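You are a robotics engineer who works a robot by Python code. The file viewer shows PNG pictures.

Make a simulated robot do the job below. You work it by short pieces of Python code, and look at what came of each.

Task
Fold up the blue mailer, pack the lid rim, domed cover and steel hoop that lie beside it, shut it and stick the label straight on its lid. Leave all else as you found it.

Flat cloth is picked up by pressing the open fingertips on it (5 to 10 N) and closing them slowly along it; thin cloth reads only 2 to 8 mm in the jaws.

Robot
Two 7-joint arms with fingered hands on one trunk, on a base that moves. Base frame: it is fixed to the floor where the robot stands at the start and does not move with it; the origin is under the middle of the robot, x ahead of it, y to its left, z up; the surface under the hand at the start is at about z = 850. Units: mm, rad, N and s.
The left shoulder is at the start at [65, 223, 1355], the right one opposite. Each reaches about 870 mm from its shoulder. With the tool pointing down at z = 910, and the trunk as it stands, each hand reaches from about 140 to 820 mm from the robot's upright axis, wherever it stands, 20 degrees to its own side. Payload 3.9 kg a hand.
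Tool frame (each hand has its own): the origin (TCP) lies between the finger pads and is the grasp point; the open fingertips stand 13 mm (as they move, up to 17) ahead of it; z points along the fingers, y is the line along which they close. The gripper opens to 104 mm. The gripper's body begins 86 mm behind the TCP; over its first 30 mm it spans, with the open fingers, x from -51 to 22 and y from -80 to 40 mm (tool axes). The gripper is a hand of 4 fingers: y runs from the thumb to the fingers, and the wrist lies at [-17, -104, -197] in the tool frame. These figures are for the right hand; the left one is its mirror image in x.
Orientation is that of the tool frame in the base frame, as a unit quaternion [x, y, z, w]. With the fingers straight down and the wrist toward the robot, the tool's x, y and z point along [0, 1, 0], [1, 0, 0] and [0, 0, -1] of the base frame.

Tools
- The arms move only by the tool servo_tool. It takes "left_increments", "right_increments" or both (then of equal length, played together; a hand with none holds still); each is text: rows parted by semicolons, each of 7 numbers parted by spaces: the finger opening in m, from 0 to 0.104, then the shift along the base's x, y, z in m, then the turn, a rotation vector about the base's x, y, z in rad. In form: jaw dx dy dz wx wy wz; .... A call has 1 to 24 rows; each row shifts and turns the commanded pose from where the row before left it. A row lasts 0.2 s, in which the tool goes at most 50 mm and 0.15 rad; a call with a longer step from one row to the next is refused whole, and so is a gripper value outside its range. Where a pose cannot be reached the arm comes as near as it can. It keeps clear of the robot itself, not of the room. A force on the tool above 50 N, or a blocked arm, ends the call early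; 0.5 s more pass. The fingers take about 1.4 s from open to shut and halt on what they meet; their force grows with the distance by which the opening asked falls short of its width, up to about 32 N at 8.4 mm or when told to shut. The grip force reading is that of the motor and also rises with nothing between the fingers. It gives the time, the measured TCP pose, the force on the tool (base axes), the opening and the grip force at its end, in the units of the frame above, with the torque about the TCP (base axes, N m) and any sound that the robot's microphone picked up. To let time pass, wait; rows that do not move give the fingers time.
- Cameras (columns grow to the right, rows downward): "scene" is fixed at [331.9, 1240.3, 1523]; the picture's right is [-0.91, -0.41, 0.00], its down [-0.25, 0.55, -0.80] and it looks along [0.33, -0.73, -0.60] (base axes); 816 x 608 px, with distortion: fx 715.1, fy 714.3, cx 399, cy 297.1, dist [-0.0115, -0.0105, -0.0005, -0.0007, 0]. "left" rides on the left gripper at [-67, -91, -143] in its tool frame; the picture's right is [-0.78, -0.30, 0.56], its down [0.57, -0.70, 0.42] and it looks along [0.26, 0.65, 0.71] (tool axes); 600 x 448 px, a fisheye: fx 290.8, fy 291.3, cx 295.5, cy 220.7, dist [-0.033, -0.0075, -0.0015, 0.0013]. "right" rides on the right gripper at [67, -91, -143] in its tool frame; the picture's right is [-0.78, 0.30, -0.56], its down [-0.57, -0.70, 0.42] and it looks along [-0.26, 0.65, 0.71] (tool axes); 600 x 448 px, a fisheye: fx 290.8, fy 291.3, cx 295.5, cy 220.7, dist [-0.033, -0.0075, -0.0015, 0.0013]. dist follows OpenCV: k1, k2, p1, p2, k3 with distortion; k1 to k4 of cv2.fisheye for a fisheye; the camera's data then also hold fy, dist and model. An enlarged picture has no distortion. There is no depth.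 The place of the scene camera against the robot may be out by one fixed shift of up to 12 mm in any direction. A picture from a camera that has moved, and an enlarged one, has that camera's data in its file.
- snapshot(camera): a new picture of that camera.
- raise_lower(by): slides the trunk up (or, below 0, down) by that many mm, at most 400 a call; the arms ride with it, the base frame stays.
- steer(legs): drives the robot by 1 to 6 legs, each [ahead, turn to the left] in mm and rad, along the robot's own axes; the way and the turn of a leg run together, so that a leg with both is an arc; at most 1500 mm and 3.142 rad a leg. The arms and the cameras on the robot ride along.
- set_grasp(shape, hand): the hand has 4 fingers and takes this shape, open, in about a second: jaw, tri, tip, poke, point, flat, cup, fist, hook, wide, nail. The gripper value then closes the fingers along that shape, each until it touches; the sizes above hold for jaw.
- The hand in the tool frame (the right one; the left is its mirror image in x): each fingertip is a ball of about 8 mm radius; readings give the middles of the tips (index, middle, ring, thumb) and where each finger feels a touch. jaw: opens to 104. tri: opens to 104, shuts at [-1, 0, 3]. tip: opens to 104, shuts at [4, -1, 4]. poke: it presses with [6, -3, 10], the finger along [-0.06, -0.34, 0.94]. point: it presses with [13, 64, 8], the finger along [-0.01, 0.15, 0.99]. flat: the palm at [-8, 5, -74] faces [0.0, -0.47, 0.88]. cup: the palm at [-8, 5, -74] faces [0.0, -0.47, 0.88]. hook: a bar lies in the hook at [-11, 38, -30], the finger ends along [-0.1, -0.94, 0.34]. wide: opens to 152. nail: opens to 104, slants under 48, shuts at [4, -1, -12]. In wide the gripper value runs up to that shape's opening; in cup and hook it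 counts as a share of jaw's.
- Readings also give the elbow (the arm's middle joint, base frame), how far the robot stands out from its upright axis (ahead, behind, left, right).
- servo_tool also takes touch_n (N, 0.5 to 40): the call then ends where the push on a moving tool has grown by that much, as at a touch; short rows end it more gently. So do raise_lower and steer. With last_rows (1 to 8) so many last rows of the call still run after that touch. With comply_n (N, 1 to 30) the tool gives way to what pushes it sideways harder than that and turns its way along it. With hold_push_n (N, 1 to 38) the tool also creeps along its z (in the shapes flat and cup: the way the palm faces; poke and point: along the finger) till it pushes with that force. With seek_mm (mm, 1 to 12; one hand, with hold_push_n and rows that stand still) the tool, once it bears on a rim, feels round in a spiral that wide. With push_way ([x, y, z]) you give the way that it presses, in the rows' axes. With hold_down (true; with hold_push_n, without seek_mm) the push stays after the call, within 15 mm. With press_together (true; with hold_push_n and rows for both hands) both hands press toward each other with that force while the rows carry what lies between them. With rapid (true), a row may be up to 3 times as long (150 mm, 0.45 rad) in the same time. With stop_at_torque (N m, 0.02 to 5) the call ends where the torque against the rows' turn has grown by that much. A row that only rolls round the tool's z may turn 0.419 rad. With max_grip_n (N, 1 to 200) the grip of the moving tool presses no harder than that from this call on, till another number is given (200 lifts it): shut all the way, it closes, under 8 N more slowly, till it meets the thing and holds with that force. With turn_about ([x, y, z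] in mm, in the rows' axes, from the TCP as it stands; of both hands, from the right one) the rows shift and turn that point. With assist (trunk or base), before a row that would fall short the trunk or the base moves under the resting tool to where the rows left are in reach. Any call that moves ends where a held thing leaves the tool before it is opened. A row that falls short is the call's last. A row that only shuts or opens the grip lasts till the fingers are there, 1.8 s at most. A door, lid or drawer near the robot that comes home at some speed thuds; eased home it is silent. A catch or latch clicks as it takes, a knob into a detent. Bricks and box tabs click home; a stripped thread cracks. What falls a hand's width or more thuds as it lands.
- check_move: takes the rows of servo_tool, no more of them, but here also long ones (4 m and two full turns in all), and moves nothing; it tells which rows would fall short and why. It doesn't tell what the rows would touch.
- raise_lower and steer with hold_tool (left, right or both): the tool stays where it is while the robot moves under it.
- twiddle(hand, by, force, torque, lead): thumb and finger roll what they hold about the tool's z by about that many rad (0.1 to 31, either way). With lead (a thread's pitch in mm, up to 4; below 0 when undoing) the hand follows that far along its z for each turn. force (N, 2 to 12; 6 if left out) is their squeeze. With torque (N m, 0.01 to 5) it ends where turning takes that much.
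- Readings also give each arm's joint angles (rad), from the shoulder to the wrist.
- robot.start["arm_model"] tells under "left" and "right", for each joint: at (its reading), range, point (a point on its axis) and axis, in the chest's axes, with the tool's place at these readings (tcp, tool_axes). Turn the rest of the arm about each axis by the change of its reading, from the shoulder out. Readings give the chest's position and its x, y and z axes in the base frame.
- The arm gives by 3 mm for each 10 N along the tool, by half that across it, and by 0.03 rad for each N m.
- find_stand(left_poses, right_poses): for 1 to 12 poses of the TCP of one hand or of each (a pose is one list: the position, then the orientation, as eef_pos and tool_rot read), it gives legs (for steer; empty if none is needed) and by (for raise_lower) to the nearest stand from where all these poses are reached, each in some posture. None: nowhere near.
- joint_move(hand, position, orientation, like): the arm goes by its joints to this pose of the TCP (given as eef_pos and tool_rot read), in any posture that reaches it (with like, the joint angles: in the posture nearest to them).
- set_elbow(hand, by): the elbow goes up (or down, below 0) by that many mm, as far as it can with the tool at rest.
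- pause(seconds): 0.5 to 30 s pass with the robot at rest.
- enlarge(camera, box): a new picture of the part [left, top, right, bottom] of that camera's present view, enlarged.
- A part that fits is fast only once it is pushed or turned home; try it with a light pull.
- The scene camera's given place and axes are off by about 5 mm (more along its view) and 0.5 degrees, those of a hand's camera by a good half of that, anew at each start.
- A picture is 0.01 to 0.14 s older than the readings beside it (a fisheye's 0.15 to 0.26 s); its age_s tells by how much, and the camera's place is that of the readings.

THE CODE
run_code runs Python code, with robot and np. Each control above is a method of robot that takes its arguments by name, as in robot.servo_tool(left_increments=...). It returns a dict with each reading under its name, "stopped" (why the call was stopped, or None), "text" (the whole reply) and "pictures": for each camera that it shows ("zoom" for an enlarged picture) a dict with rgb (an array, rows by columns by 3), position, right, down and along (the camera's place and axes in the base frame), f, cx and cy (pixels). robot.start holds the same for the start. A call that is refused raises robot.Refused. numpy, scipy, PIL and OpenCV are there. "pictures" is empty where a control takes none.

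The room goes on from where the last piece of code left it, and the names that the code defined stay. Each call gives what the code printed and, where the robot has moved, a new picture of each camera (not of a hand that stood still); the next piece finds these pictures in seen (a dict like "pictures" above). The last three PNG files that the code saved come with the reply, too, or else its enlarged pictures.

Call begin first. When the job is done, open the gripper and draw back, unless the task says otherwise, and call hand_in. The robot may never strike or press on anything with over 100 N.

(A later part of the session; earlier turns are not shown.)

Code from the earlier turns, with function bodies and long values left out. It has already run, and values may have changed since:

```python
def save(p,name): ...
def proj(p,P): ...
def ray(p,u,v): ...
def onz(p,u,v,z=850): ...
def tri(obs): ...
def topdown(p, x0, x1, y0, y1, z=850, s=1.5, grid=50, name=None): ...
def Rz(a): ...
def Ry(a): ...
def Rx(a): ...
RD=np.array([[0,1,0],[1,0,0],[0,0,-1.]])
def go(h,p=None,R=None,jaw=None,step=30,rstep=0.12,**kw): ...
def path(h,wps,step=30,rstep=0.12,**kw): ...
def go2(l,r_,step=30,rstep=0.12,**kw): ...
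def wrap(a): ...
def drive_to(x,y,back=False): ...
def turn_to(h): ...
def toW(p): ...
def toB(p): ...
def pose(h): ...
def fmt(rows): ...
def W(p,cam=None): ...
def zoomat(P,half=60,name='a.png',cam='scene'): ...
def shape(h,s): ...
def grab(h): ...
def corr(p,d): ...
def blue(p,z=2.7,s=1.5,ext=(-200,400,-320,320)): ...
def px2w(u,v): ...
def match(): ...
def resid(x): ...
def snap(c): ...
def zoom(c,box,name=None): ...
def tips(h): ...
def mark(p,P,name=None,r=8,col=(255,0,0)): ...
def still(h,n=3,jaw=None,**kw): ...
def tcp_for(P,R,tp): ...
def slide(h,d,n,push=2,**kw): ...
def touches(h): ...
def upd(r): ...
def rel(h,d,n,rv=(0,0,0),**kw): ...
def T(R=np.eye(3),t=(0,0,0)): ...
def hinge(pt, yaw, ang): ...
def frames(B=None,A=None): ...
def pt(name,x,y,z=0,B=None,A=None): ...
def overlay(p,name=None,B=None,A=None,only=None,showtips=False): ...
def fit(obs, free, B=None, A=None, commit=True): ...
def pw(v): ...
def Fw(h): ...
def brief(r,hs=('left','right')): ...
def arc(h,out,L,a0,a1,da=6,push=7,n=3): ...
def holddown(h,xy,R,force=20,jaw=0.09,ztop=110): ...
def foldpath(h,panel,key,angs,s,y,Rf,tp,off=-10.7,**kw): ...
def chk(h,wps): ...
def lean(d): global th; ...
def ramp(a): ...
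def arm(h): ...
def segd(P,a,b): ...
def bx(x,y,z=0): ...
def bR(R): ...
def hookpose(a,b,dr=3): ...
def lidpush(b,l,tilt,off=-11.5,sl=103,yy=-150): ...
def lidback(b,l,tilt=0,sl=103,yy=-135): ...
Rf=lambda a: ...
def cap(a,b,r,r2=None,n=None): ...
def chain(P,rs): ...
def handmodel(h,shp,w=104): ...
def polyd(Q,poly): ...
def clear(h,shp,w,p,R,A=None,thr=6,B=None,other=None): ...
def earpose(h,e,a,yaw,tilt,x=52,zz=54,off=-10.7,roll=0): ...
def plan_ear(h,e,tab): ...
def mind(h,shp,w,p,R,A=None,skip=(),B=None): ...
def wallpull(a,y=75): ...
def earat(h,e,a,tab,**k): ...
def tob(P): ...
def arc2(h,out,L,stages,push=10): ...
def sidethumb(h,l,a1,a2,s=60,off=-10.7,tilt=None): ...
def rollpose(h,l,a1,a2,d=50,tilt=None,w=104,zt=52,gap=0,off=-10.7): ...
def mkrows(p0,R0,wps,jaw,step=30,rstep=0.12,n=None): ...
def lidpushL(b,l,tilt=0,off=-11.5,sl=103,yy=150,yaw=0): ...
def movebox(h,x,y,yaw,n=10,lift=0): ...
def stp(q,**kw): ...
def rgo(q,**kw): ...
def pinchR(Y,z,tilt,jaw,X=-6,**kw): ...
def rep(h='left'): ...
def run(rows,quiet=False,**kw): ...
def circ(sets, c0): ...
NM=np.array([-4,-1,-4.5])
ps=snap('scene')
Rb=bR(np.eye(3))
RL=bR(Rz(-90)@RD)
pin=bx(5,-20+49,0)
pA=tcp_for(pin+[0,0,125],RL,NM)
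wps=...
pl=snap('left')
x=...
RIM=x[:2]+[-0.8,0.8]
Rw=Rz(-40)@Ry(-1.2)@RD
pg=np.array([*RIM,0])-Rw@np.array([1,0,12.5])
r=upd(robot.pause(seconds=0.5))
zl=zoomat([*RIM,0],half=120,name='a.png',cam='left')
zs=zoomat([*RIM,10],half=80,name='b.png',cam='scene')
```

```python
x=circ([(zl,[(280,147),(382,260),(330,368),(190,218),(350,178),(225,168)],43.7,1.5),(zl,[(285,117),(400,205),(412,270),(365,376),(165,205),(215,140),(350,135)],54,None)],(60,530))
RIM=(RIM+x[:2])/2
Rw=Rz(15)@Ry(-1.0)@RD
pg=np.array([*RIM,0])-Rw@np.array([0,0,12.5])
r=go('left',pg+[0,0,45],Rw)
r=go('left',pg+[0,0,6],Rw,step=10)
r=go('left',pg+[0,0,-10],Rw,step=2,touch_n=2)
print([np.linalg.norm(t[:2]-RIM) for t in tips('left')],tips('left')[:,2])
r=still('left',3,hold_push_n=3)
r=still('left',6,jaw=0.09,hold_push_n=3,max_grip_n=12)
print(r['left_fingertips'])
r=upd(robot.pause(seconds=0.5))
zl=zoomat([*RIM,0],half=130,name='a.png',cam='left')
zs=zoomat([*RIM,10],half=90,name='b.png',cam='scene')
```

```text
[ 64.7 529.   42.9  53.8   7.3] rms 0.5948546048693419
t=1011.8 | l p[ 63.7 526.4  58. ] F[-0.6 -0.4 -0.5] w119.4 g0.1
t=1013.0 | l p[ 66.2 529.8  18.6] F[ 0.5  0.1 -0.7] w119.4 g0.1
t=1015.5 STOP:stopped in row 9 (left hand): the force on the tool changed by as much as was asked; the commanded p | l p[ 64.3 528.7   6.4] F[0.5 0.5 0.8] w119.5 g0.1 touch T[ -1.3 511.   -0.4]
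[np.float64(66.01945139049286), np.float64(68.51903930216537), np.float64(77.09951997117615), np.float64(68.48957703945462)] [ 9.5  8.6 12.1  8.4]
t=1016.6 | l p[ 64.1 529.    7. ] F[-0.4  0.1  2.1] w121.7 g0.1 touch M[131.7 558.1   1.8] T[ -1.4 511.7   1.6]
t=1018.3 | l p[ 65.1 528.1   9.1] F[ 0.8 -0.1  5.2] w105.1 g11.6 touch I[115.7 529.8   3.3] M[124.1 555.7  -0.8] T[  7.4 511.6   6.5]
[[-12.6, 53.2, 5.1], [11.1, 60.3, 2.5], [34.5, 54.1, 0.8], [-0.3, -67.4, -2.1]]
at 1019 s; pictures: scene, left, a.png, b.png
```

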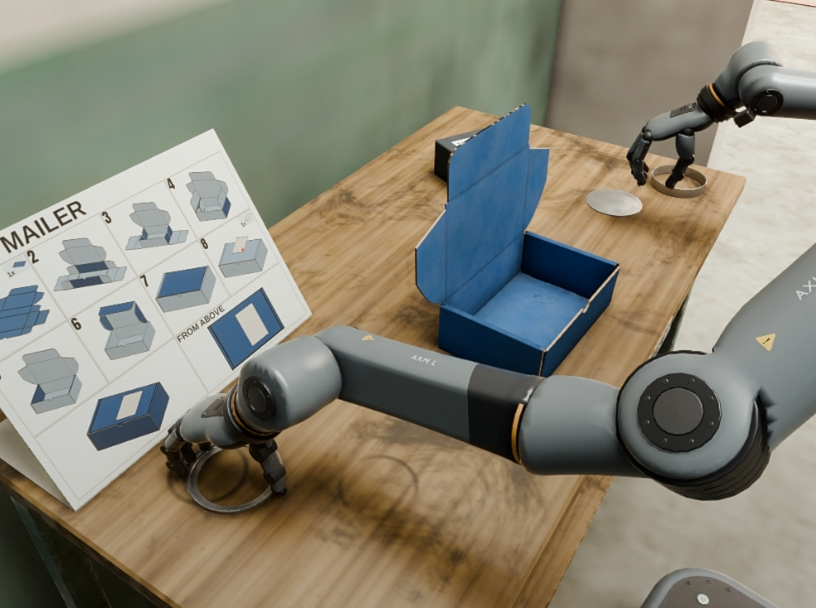

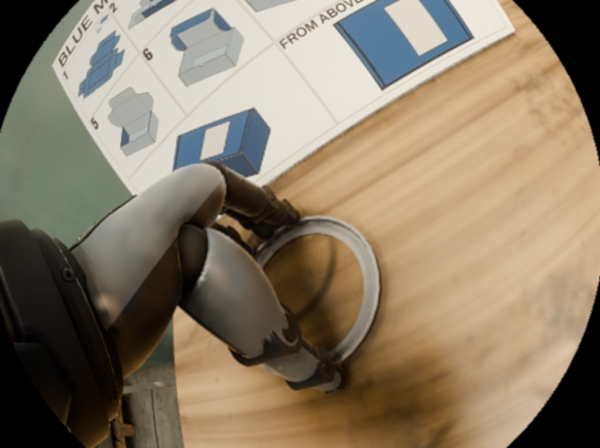

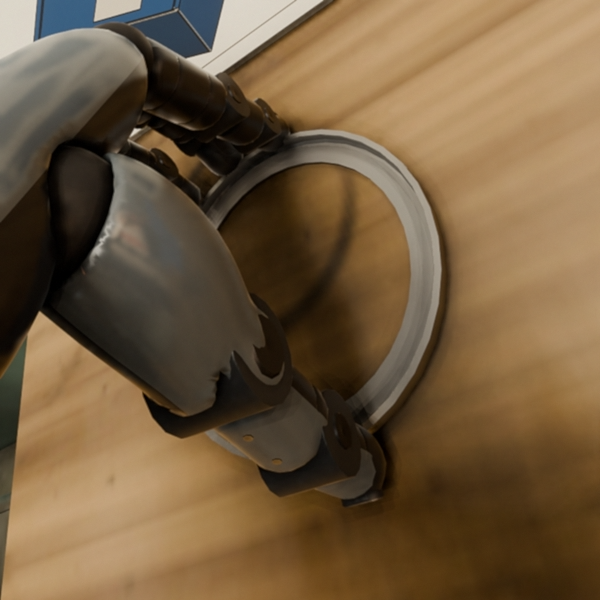

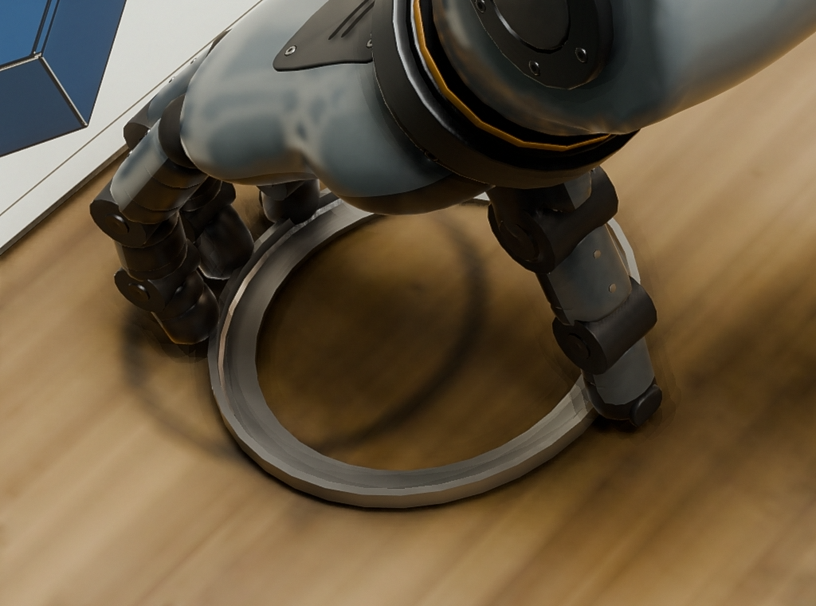

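```python
r=rel('left',[0,0,4],2,quiet=True)
r=still('left',4,jaw=0.120,quiet=True)
Rw=Rz(15)@Ry(-1.5)@RD
r=go('left',[63,528,12],Rw,step=3,quiet=True)
r=still('left',6,jaw=0.09,max_grip_n=10)
print(r['left_fingertips'],tips('left')[:,2])
r=still('left',5,hold_push_n=5)
print(r['left_fingertips'],tips('left')[:,2])
r=still('left',2,max_grip_n=15)
r=rel('left',[0,0,12],3)
r=upd(robot.pause(seconds=3)); brief(r,('left',)); print(r['left_fingertips'],tips('left')[:,2])
zl=zoomat([*RIM,0],half=130,name='a.png',cam='left')
zs=zoomat([*RIM,10],half=90,name='b.png',cam='scene')
```

```text
t=1028.3 | l p[ 61.6 527.9  16.8] F[-2.1 -1.   8.4] w94.5 g9.9 touch T[  0.8 514.3   6.9]
[[-12.0, 52.7, 4.0], [11.0, 60.4, 2.6], [35.5, 57.7, 0.4], [0.8, -56.3, 2.1]] [14.  15.6 17.8 13.4]
t=1029.5 | l p[ 62.4 528.8  16.9] F[-1.9 -0.6  7.1] w94.4 g10.6 touch T[  5.2 514.1   6.7]
[[-12.0, 52.7, 4.0], [11.0, 60.4, 2.6], [35.5, 57.7, 0.4], [1.0, -53.4, 3.0]] [14.3 15.9 18.1 12.5]
t=1030.4 | l p[ 64.6 528.1  16.2] F[-0.9 -0.2  6.5] w89.2 g0.1 touch T[  6.5 513.4   5.1]
t=1031.4 | l p[ 62.6 528.4  26. ] F[-0.1 -1.4 -1. ] w87.1 g0.1
t=1034.4 | l p[ 62.5 528.3  25.8] F[-0.   0.1  0. ] w87.0 g0.1
[[-12.0, 52.2, 4.5], [10.2, 53.2, 3.7], [34.0, 52.4, -0.1], [-0.8, -53.8, 2.5]] [23.  23.9 27.7 21.6]
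at 1034 s; pictures: scene, left, a.png, b.png
```

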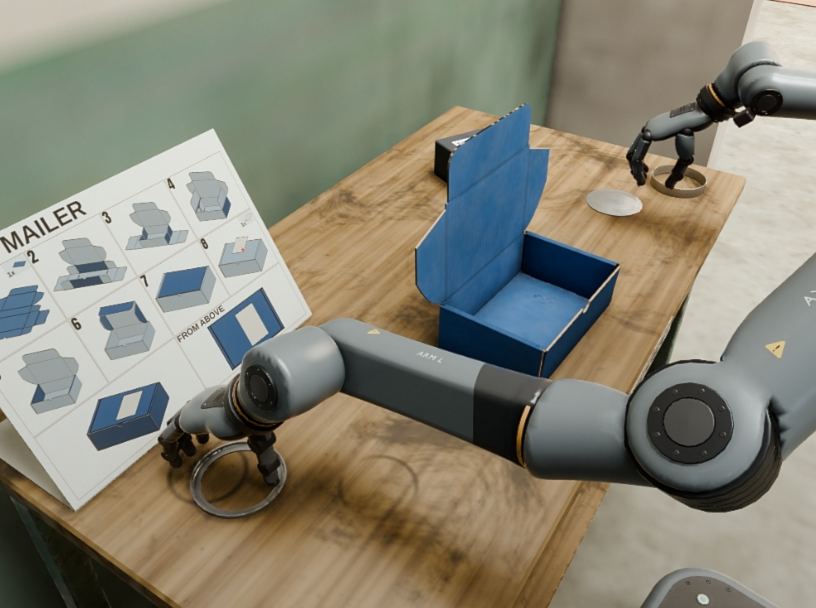

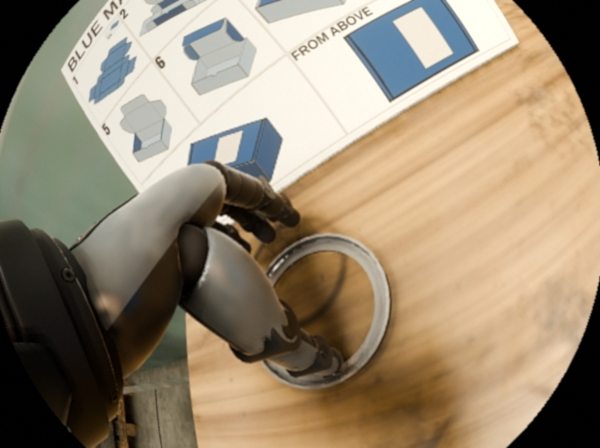

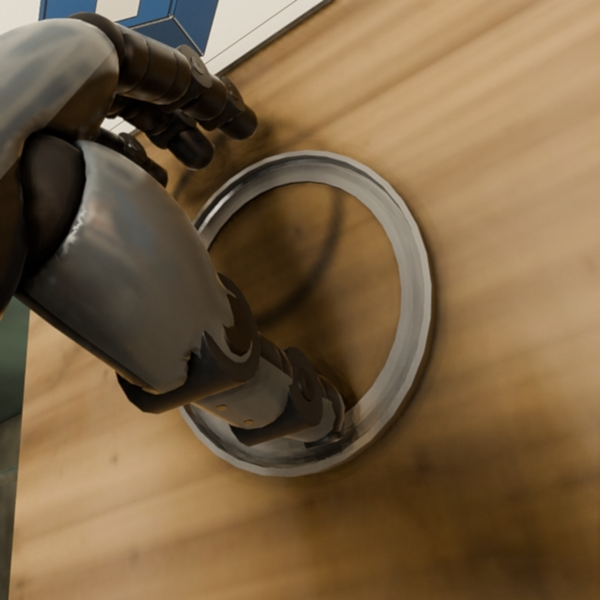

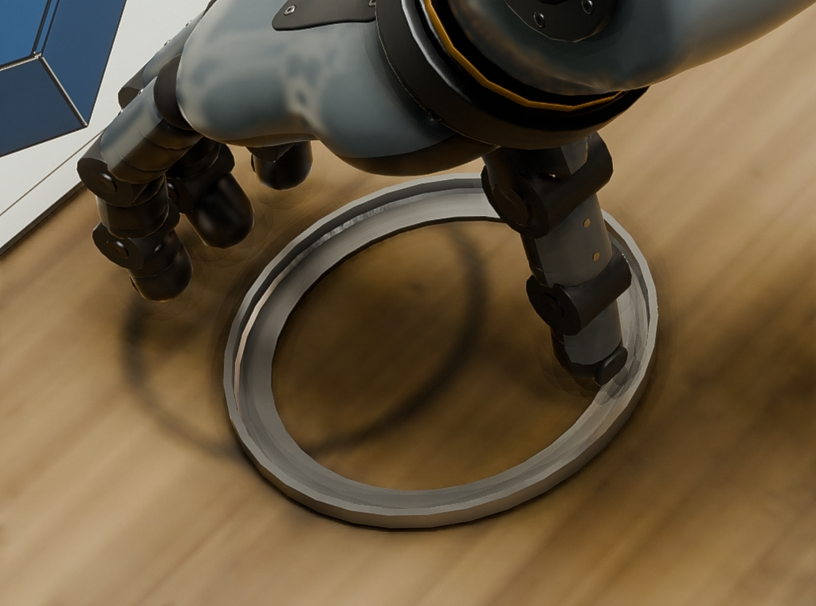

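```python
x1=circ([(zl,[(305,182),(399,290),(360,400),(215,235),(370,205)],43.7,1.5),(zl,[(305,150),(431,300),(305,474),(200,215),(390,190),(400,415),(200,435)],54,None)],(55,530))
x2=circ([(zs,[(272,375),(450,217),(410,490),(310,280),(530,455),(310,455)],43.7,1.5),(zs,[(223,370),(450,174),(400,513),(657,320),(290,240),(590,440),(270,470)],54,None)],(55,530))
RIM=(x1[:2]+x2[:2])/2; print(RIM)
Rw=Rz(15)@Ry(-1.5)@RD
r=go('left',[*RIM,30],Rw,jaw=0.124,quiet=True)
r=still('left',4,quiet=True)
r=go('left',[*RIM,11.5],Rw,step=5)
print([np.linalg.norm(t[:2]-RIM) for t in tips('left')],tips('left')[:,2])
r=still('left',3,jaw=0.114); print(tips('left')[:,2])
r=still('left',5,jaw=0.09,max_grip_n=7)
print(r['left_fingertips'],tips('left')[:,2])
zl=zoomat([*RIM,0],half=130,name='a.png',cam='left')
zs=zoomat([*RIM,10],half=90,name='b.png',cam='scene')
```

```text
[ 52.2 529.1  43.5  54.3   4.9] rms 0.6653218767227409
[ 54.2 527.2  43.7  54.5   6.5] rms 0.39559862996266554
[ 53.2 528.1]
t=1037.1 | l p[ 52.1 527.5  10.7] F[-0.3 -0.5 -0.2] w123.8 g0.1
[np.float64(69.43125108282142), np.float64(69.54929200513172), np.float64(76.4643524388601), np.float64(71.17075711846775)] [15.5 13.6 17.7 13.4]
t=1038.4 | l p[ 52.5 527.4  10.9] F[-0. -0. -0.] w112.5 g0.0
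[12.2 11.1 14.2 10.8]
t=1039.9 | l p[ 53.2 528.   12.7] F[ 0.2 -0.   1.3] w102.6 g5.5 touch I[106.3 531.1   7.1] M[101.7 553.8   7.5] T[  1.9 512.8   6.9]
[[-11.5, 56.2, 3.9], [10.8, 59.3, 4.4], [34.4, 51.4, 0.4], [-0.5, -59.7, 1.5]] [10.3  9.9 13.6  9.6]
at 1040 s; pictures: scene, left, a.png, b.png
```

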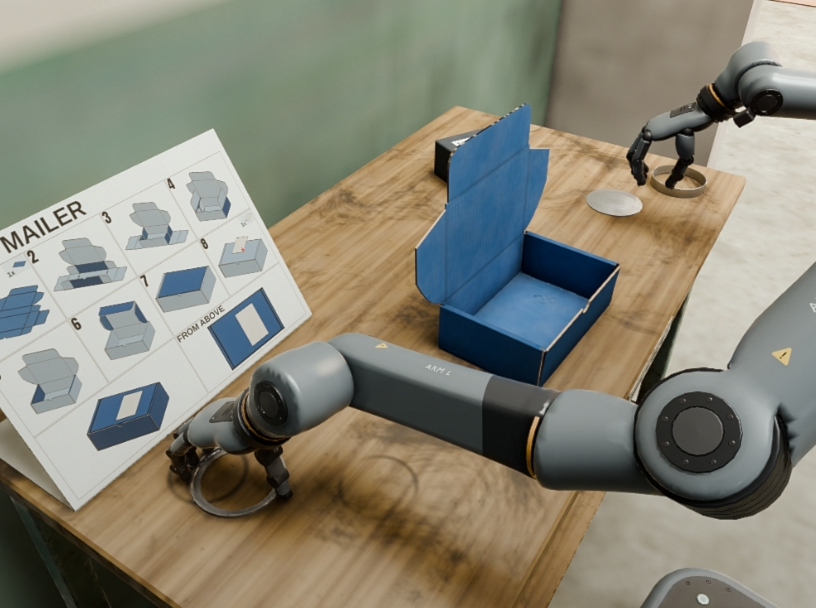

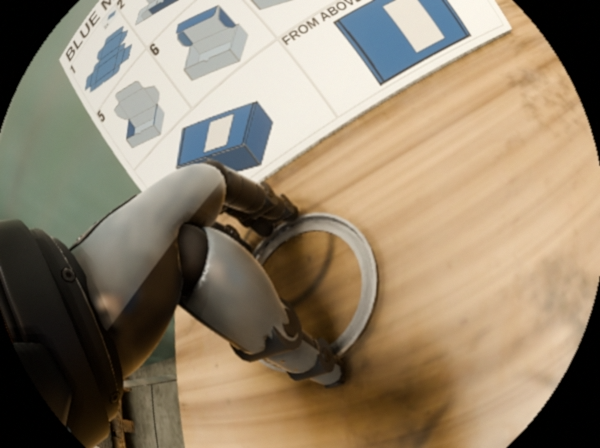

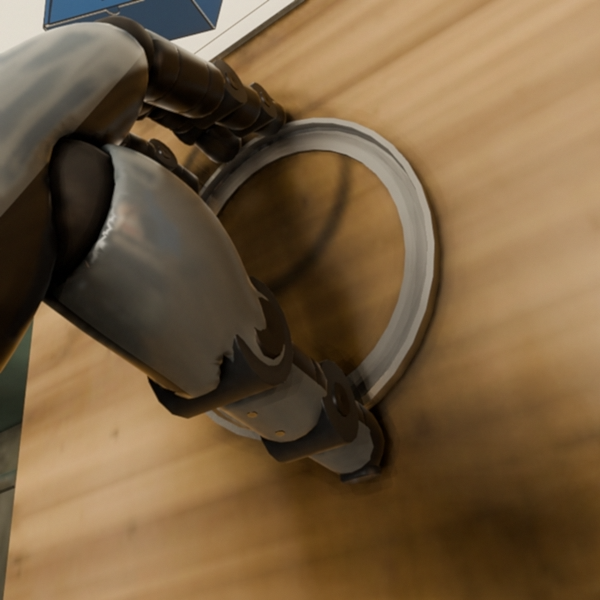

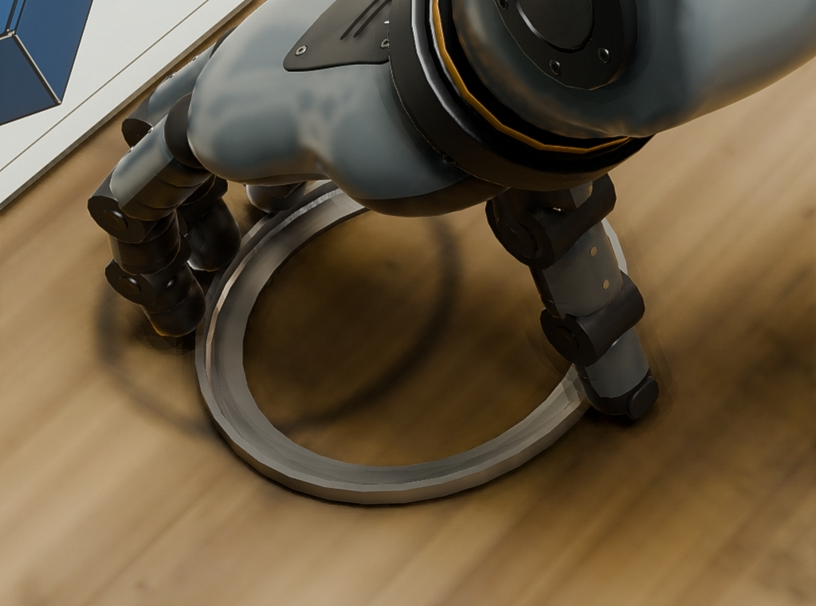

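```python
r=still('left',6,hold_push_n=9); print(r['left_fingertips'],tips('left')[:,2])
r=still('left',4,max_grip_n=13,hold_push_n=7); print(r['left_fingertips'],tips('left')[:,2])
r=rel('left',[0,0,14],4)
r=upd(robot.pause(seconds=3)); brief(r,('left',)); print(r['left_fingertips'],tips('left')[:,2])
zl=zoomat([*RIM,10],half=130,name='a.png',cam='left')
zs=zoomat([*RIM,10],half=90,name='b.png',cam='scene')
```

```text
t=1041.3 | l p[ 54.1 526.8  13.2] F[1.2 0.4 7. ] w118.7 g5.3 touch I[107.  529.4  10.1] M[103.4 553.    8.5] T[  1.1 511.7   8. ]
[[-11.5, 56.2, 3.9], [10.8, 59.3, 4.4], [34.4, 51.4, 0.4], [0.5, -59.7, 0.3]] [11.1 10.6 14.2 11. ]
t=1042.3 | l p[ 52.9 527.7  11.2] F[-0.3  0.1  7.6] w100.9 g4.7 touch I[106.1 529.8   7.5] M[102.2 553.6   6.6] T[  1.2 512.2   6.4]
[[-11.6, 57.0, 3.2], [10.8, 59.3, 4.4], [34.4, 51.4, 0.4], [-0.6, -59.9, 1.2]] [ 9.6  8.5 12.2  8.3]
t=1043.9 STOP:stopped in row 4 (left hand): the held thing left the tool; the commanded pose is now the measured o | l p[ 52.  526.8  20.8] F[-0.4 -0.7 -1. ] w90.8 g0.2
t=1046.9 | l p[ 51.9 526.9  20.9] F[-0.2  0.   0.1] w90.4 g0.0
[[-11.7, 51.9, 3.8], [11.9, 52.0, 4.3], [34.7, 52.7, -0.3], [0.1, -54.1, 3.2]] [18.6 18.  22.6 16.2]
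at 1047 s; pictures: scene, left, a.png, b.png
```

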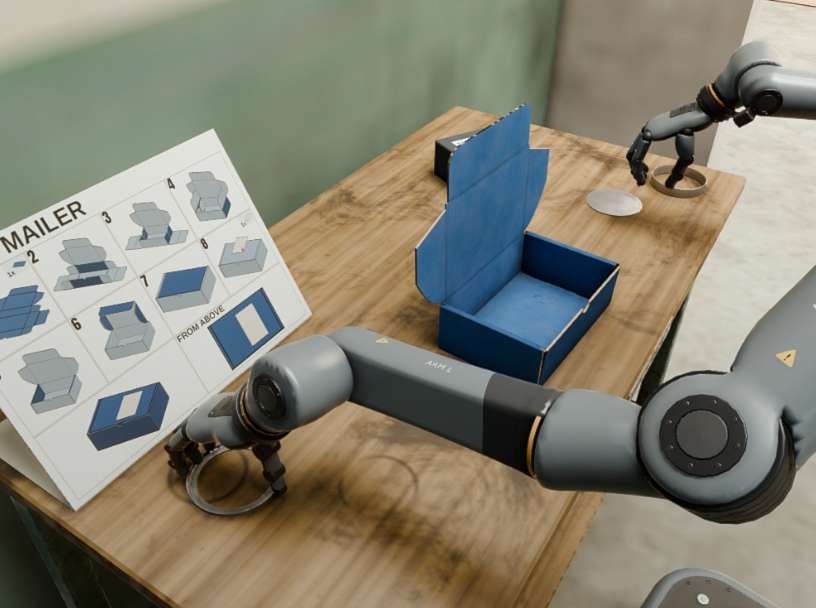

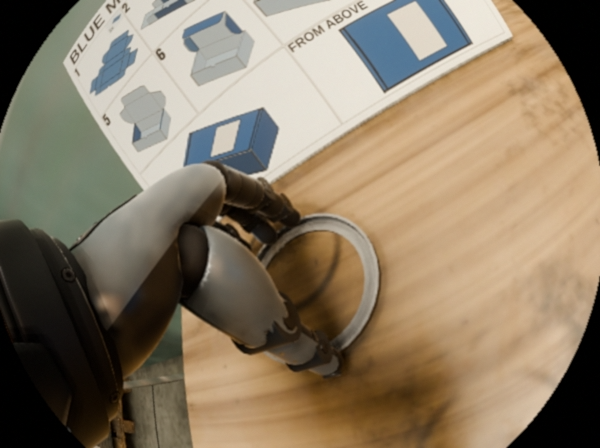

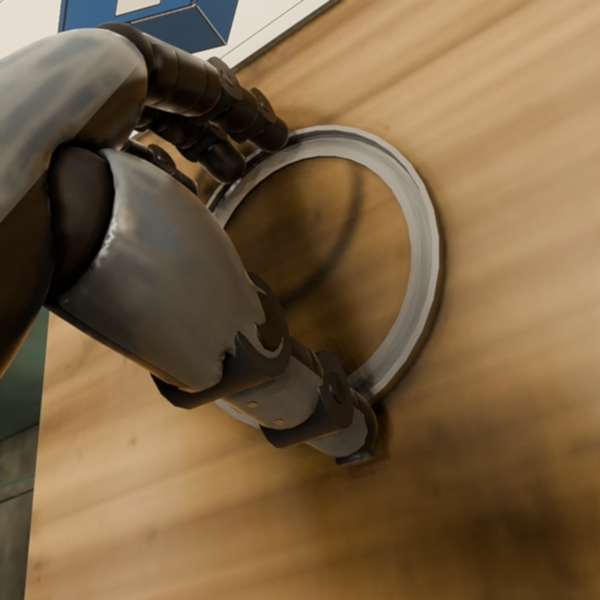

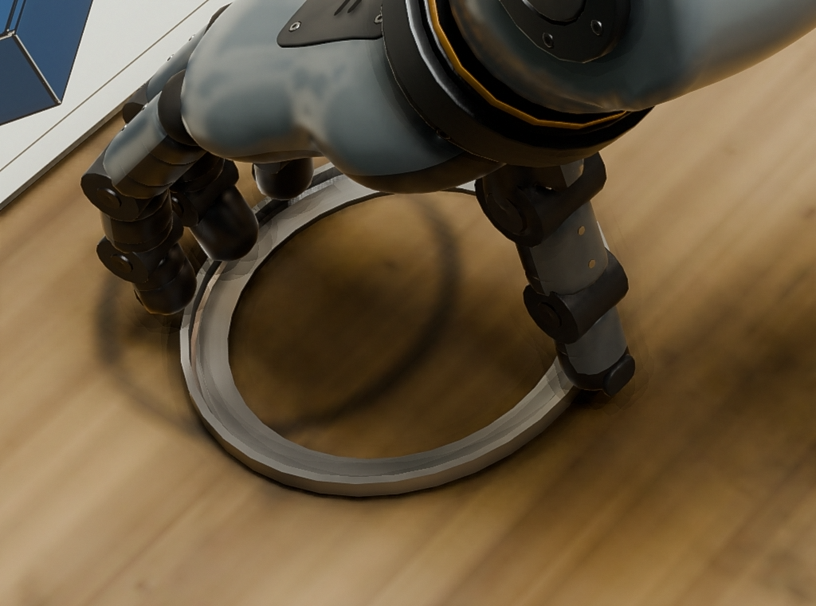

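```python
r=still('left',4,jaw=0.124,quiet=True)
r=go('left',[58,529,11],Rw,step=4)
r=still('left',3,jaw=0.116)
r=upd(robot.pause(seconds=0.5))
ps=snap('scene')
zs=zoomat([-260,380,0],half=150,name='b.png',cam='scene')
for q in [(745,177),(527,607),(0,478),(120,607),(458,106)]: print(q,onz(ps,*q,0))
```

```text
t=1049.2 | l p[ 57.9 529.3  12. ] F[ 1.  -0.8 -0.4] w125.3 g0.0
t=1050.7 | l p[ 57.8 529.3  12.4] F[ 0.  -0.  -0.1] w114.9 g0.0
(745, 177) [-102.8 -623.9    0. ]
(527, 607) [-283.   436.6    0. ]
(0, 478) [263.1 712.1   0. ]
(120, 607) [ 16.8 704.4   0. ]
(458, 106) [ 552.2 -526.3    0. ]
at 1051 s; pictures: scene, left, b.png
```

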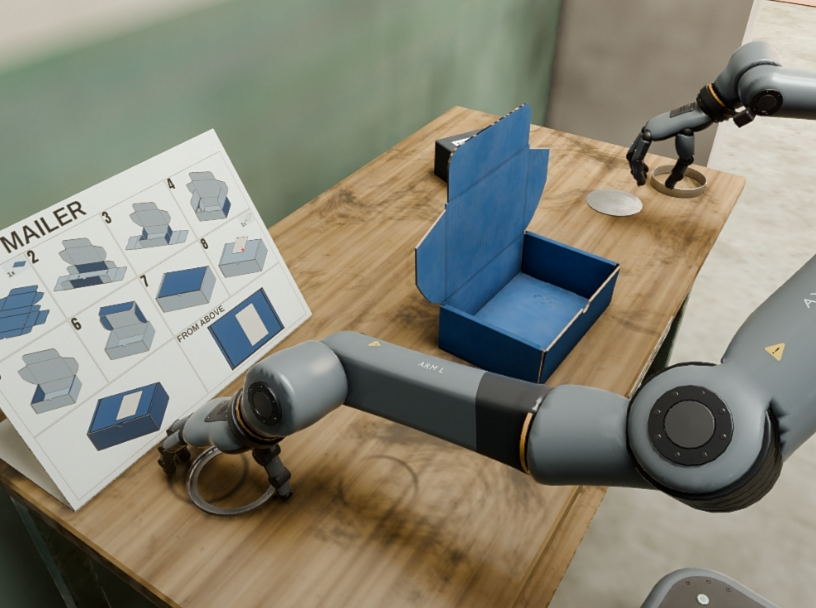

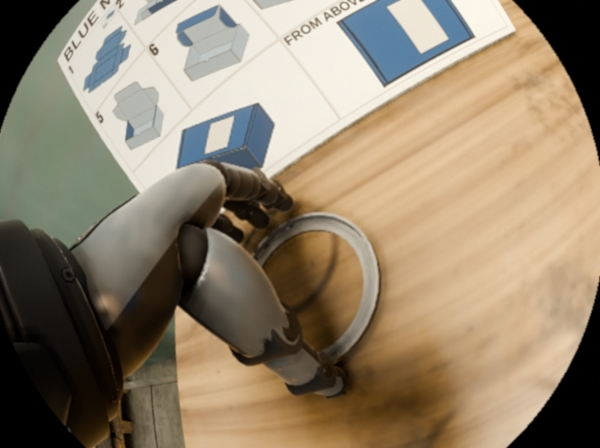

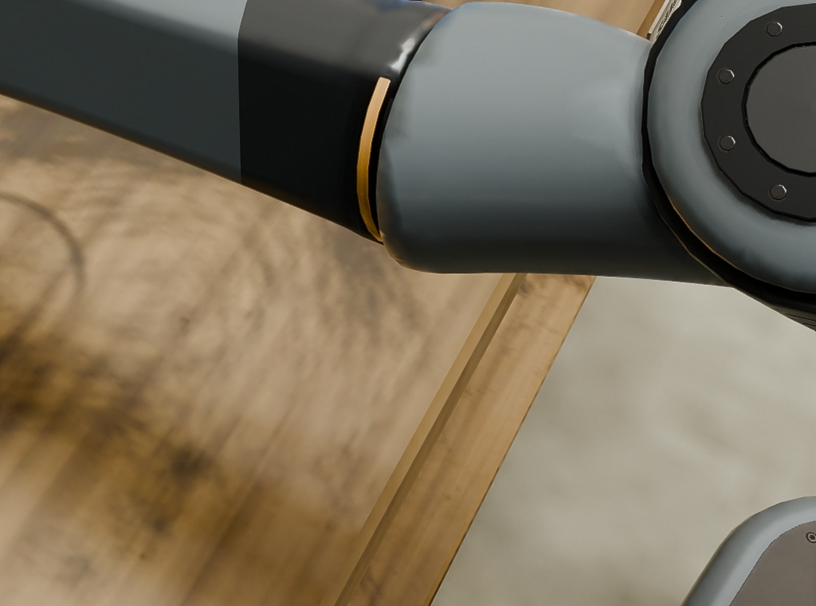

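```python
E1=onz(zs,505,274,0);E2=onz(zs,321,604,0); print(E1,E2,onz(zs,526,274,-30))
def edgeX(Y): return np.interp(Y,[-624,E1[1],E2[1]],[-103,E1[0],E2[0]])
u=Rz(15)@np.array([1.,0,0])
tgt=np.array([58,529,12.])-u*255; print(tgt,edgeX(tgt[1]))
chk('left',[(tgt,Rw),(tgt-u*85,Rw)])
r=go('left',[*tgt[:2],11.5],Rw,step=12)
r=upd(robot.pause(seconds=0.5))
zl=zoomat([tgt[0]-30,tgt[1],0],half=150,name='a.png',cam='left')
```

```text
[-241.7  275.7    0. ] [-268.3  451.5    0. ] [-239.9  245.7  -30. ]
[-188.3  463.    12. ] -268.2567576169689
every row is in reach
left fingertips at the last pose, as now bent (base frame): [[457.0, 808.0, 863.0], [459.0, 832.0, 862.0], [460.0, 856.0, 865.0], [327.0, 826.0, 861.0]]
t=1056.0 | l p[-188.8  463.2   12.6] F[-1.3 -0.6  1.7] w115.5 g0.0 touch M[-128.1  489.6    6.6]
at 1056 s; pictures: scene, left, a.png
```

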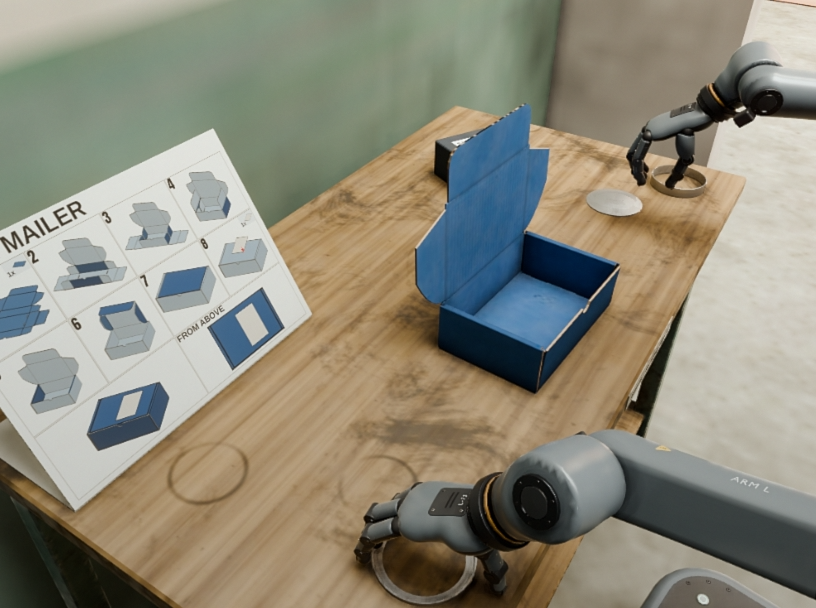

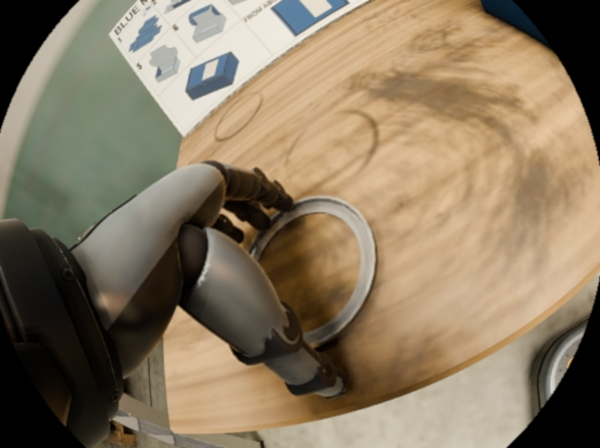

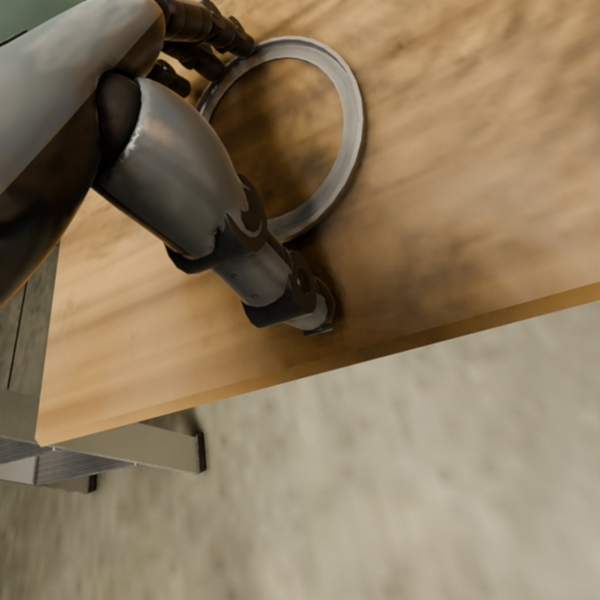

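```python
x1=circ([(zl,[(285,59),(344,125),(310,200),(225,95),(330,85)],43.7,1.5),(zl,[(290,36),(365,120),(320,220),(205,95),(345,62),(350,180)],54,None)],(-185,463))
for q in [(599,283),(400,338),(200,393),(37,438)]: print(onz(zl,*q,0))
for q in [(599,301),(200,405)]: print(onz(zl,*q,-30),onz(zl,*q,-22))
from PIL import Image
z2=zoomat([-270,430,0],half=70,name='a.png',cam='left')
```

```text
[-174.7  463.9   42.9   54.7    5.4] rms 0.6185474698224163
[-255.4  360.4    0. ]
[-264.7  420.2    0. ]
[-278.4  509.7    0. ]
[-295.8  623.     0. ]
[-259.6  360.8  -30. ] [-259.6  361.2  -22. ]
[-286.6  536.6  -30. ] [-285.4  529.4  -22. ]
at 1056 s; pictures: a.png
```

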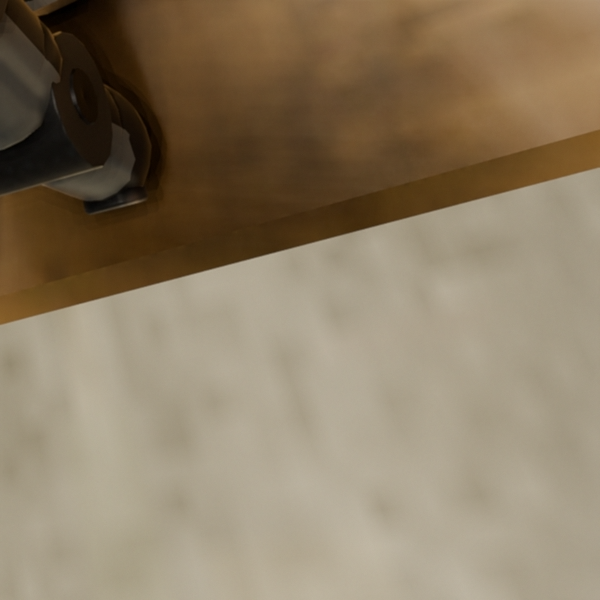

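```python
def edgeX(Y): return -255.4-0.154*(Y-360)
nrm=Rz(8.75)@np.array([1.,0,0])
RIM=x1[:2].copy()
Rw=Rz(8.75)@Ry(1.5)@RD
r=rel('left',[0,0,14],3,quiet=True)
r=go('left',[RIM[0]+2,RIM[1],24],Rw,jaw=0.124,quiet=True)
r=still('left',3,quiet=True)
r=go('left',[RIM[0]+2,RIM[1],12],Rw,step=4,quiet=True)
r=go('left',[RIM[0]+2,RIM[1],0],Rw,step=2,touch_n=1.5)
r=rel('left',[0,0,1.0],1,quiet=True)
print(tips('left'))
r=rel('left',-nrm*55,8)
r=upd(robot.pause(seconds=0.5)); brief(r,('left',)); print(tips('left'))
zl=zoomat([-230,455,0],half=130,name='a.png',cam='left')
```

```text
t=1061.3 STOP:stopped in row 4 (left hand): the force on the tool changed by as much as was asked; the commanded p | l p[-171.5  464.6    8.9] F[-0.2 -0.1 -0.5] w124.5 g0.0
[[-102.3  463.8    9.7]
 [-104.4  487.2    8.6]
 [-109.2  512.6   11.7]
 [-240.5  455.7   14.9]]
t=1063.6 | l p[-225.6  456.7    8.4] F[1.1 0.  0.8] w124.5 g0.1
t=1064.1 | l p[-225.4  456.7    8.4] F[-0.3  0.1 -0.1] w124.5 g0.0
[[-154.7  455.     9.9]
 [-158.   477.9    8.6]
 [-162.9  503.3   11.7]
 [-294.1  446.2   14.9]]
at 1064 s; pictures: scene, left, a.png
```

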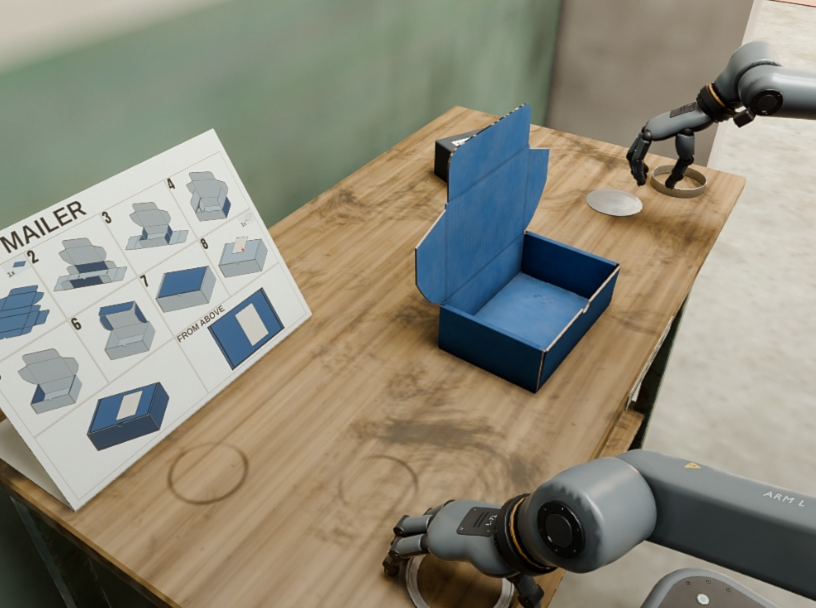

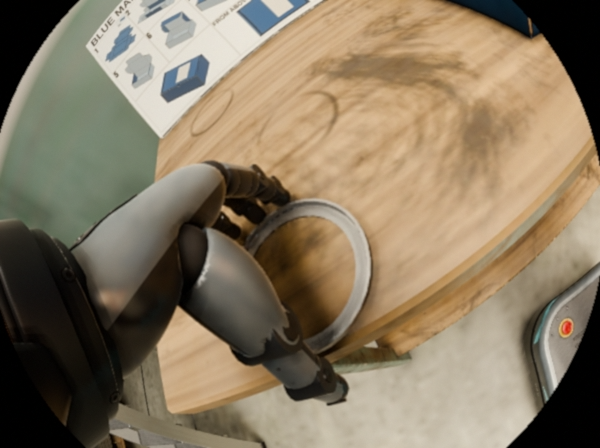

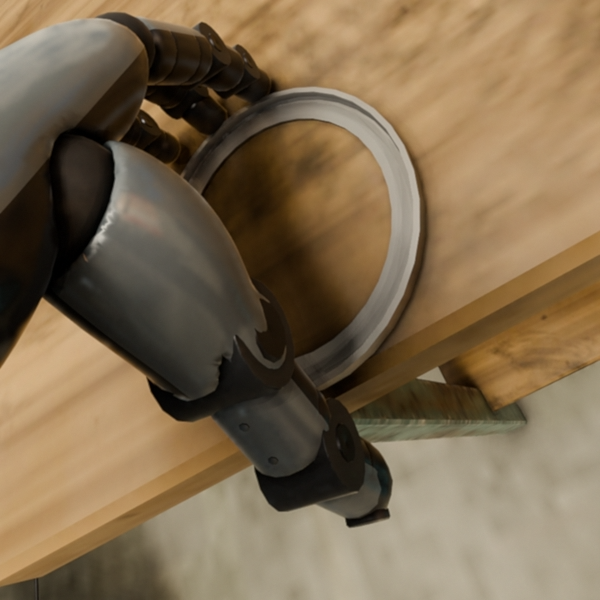

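```python
x1=circ([(zl,[(305,119),(391,220),(345,328),(225,160),(365,150),(380,280)],43.7,1.5),(zl,[(310,87),(420,200),(370,345),(200,152),(385,120),(410,275)],54,None)],(-215,457))
for q in [(599,229),(400,342),(200,452)]: P=onz(zl,*q,0); print(P,edgeX(P[1]))
RIM=x1[:2].copy(); d=(RIM[0]-edgeX(RIM[1]))*nrm[0]; print('inside by',d)
r=rel('left',-nrm*(d-16),8)
r=upd(robot.pause(seconds=0.5))
r=rel('left',nrm*4,1,quiet=True)
r=rel('left',[0,0,45],4)
shape('left','tip')
r=still('left',6,jaw=0.03); print(r['left_fingertips'])
r=upd(robot.pause(seconds=0.5))
zl=zoomat([-250,452,0],half=110,name='a.png',cam='left')
```

```text
[-217.   457.4   42.8   53.7    5.8] rms 0.4650101138885418
[-255.6  366.9    0. ] -256.4561909986637
[-265.3  426.7    0. ] -265.6777951186542
[-276.9  503.1    0. ] -277.434787965279
inside by 52.78826382388111
t=1066.2 | l p[-264.2  451.4    9.1] F[ 0.9 -0.1 -0.1] w124.5 g0.1
t=1068.6 | l p[-260.   451.    54.1] F[-0.4  0.3  0.8] w124.5 g0.0
left tip [[-12.8, 57.4, 3.3], [10.3, -3.5, -43.3], [30.3, -6.1, -49.9], [-0.2, -59.8, 1.4]] 94.6 None
t=1072.1 | l p[-260.   451.1   53.9] F[0.2 0.1 0. ] w30.5 g0.1
[[-8.6, 22.1, 3.8], [11.2, -3.6, -45.5], [29.6, -6.6, -54.2], [0.4, -23.2, 2.9]]
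at 1073 s; pictures: scene, left, a.png
```

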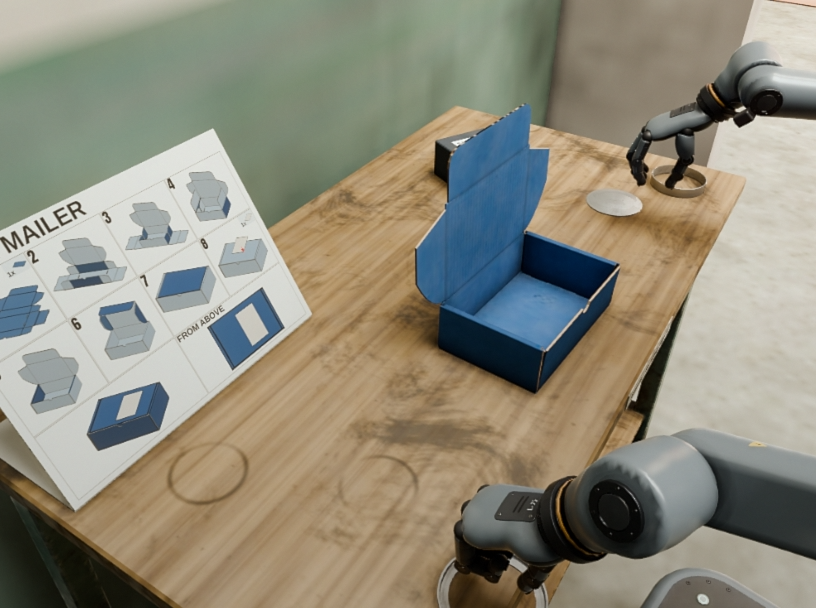

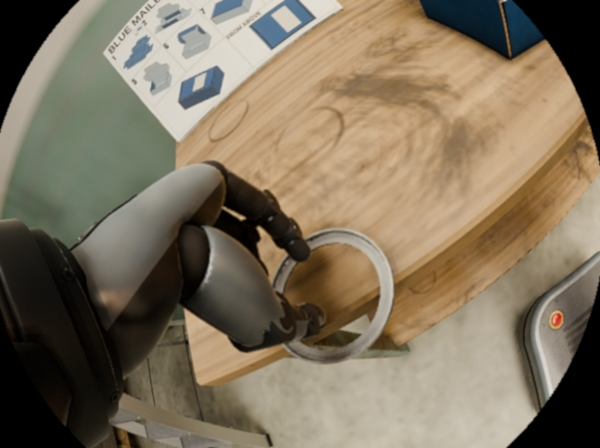

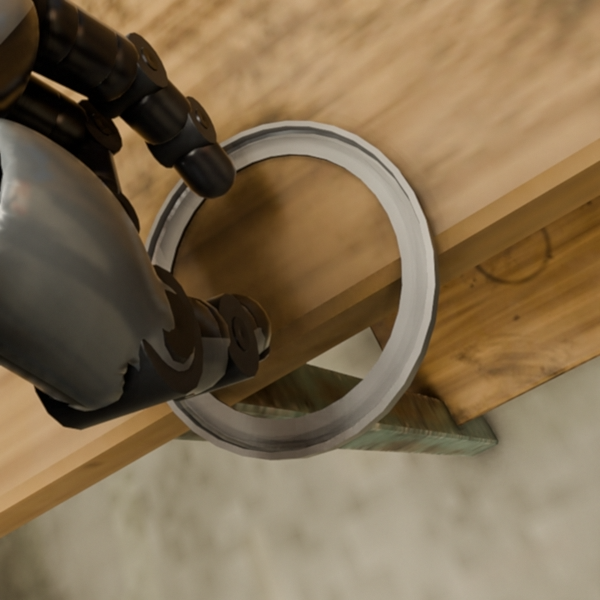

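```python
x1=circ([(zl,[(300,154),(402,280),(290,416),(172,270),(370,190),(370,375)],43.7,1.5),(zl,[(300,121),(437,280),(280,458),(147,250),(390,165),(385,405),(195,425)],54,None)],(-253,452))
for q in [(599,141),(440,235),(80,440)]: P=onz(zl,*q,0); print(P,edgeX(P[1]))
RIM=x1[:2].copy(); d=(RIM[0]-edgeX(RIM[1]))*nrm[0]; print('inside by',d)
Rt=Rz(8.75)@RD; C=np.array([*RIM,0]); lat=Rz(8.75)@np.array([0,1.,0])
def tp(rr,z): return C-nrm*rr+lat*5+[0,0,z]
chk('left',[(tp(53,30),Rt),(tp(53,-5),Rt)])
r=go('left',tp(53,35),Rt,jaw=0.026,quiet=True)
r=still('left',2,quiet=True)
r=go('left',tp(53,18),Rt,step=6)
r=upd(robot.pause(seconds=0.5))
print([(C-t)@nrm for t in tips('left')[[0,3]]],tips('left')[[0,3],2])
zl=zoomat(tp(45,0),half=80,name='a.png',cam='left')
```

```text
[-254.   452.5   43.4   54.     5.8] rms 0.45321488617113953
[-254.6  347.1    0. ] -253.4157262137975
[-262.1  397.4    0. ] -261.16352873751003
[-281.9  544.9    0. ] -283.87418605210513
inside by 15.441273600746674
every row is in reach
left fingertips at the last pose, as now bent (base frame): [[381.0, 830.0, 841.0], [358.0, 854.0, 891.0], [358.0, 873.0, 899.0], [337.0, 846.0, 842.0]]
t=1075.1 | l p[-308.   449.3   17.6] F[-0.5  0.3  0.7] w25.4 g0.2
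[np.float64(33.740257887474705), np.float64(74.55203744055468)] [13.4 14.9]
at 1076 s; pictures: scene, left, a.png
```

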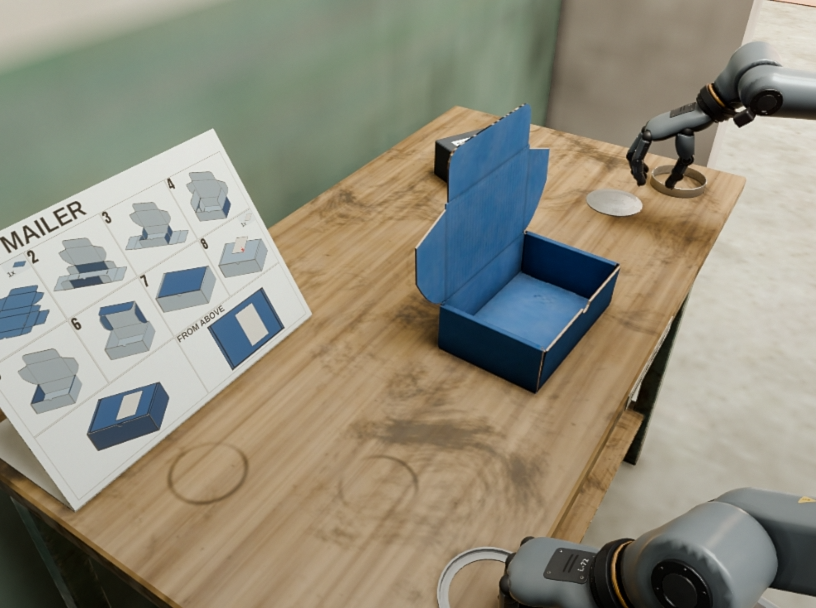

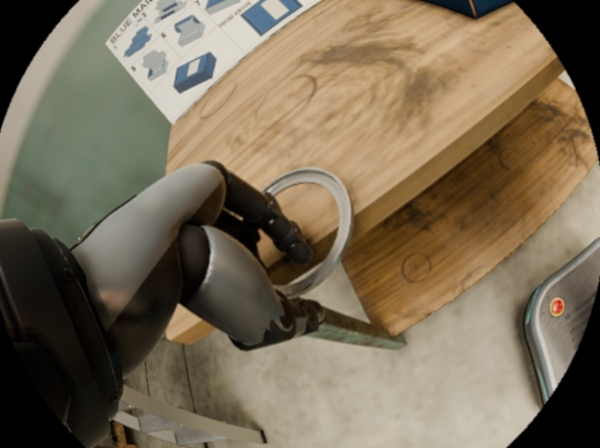

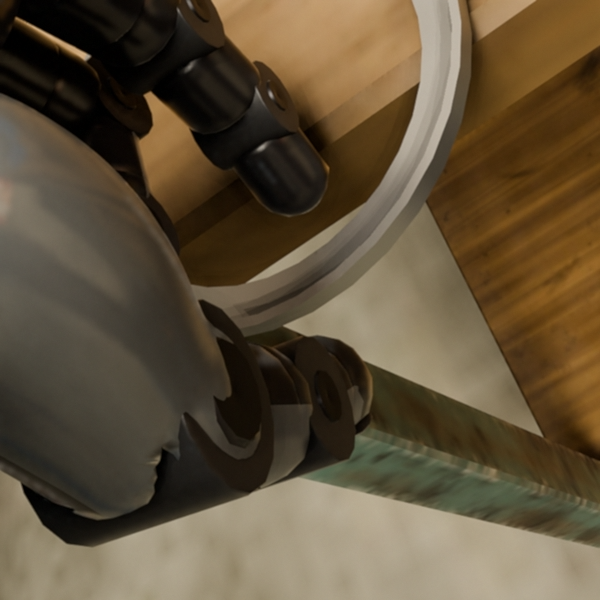

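```python
r=go('left',tp(51.5,12),Rt,step=4,quiet=True)
r=go('left',tp(51.5,0),Rt,step=2,touch_n=1.5)
print([(C-t)@nrm for t in tips('left')[[0,3]]],tips('left')[[0,3],2])
if not r['stopped']:
    r=still('left',3,jaw=0.018)
    r=go('left',tp(51.5,-4),Rt,step=2,touch_n=1.5)
    print([(C-t)@nrm for t in tips('left')[[0,3]]],tips('left')[[0,3],2])
r=upd(robot.pause(seconds=0.5))
zl=zoomat(tp(45,0),half=80,name='a.png',cam='left')
```

```text
t=1078.2 | l p[-306.6  448.5   -1.2] F[ 1.4  0.2 -0.8] w25.4 g0.0
[np.float64(32.68429041793787), np.float64(73.40271183480972)] [-5.5 -4. ]
t=1079.9 | l p[-306.8  448.5   -1.3] F[-0.2 -0.  -0.1] w12.2 g1.7
t=1080.6 STOP:stopped in row 2 (left hand): the held thing left the tool; the commanded pose is now the measured o | l p[-306.3  448.8   -1.2] F[ 0.6  0.3 -0.2] w17.7 g0.0
[np.float64(35.998936879232765), np.float64(69.32438497978788)] [-5.6 -4.4]
at 1081 s; pictures: scene, left, a.png
```

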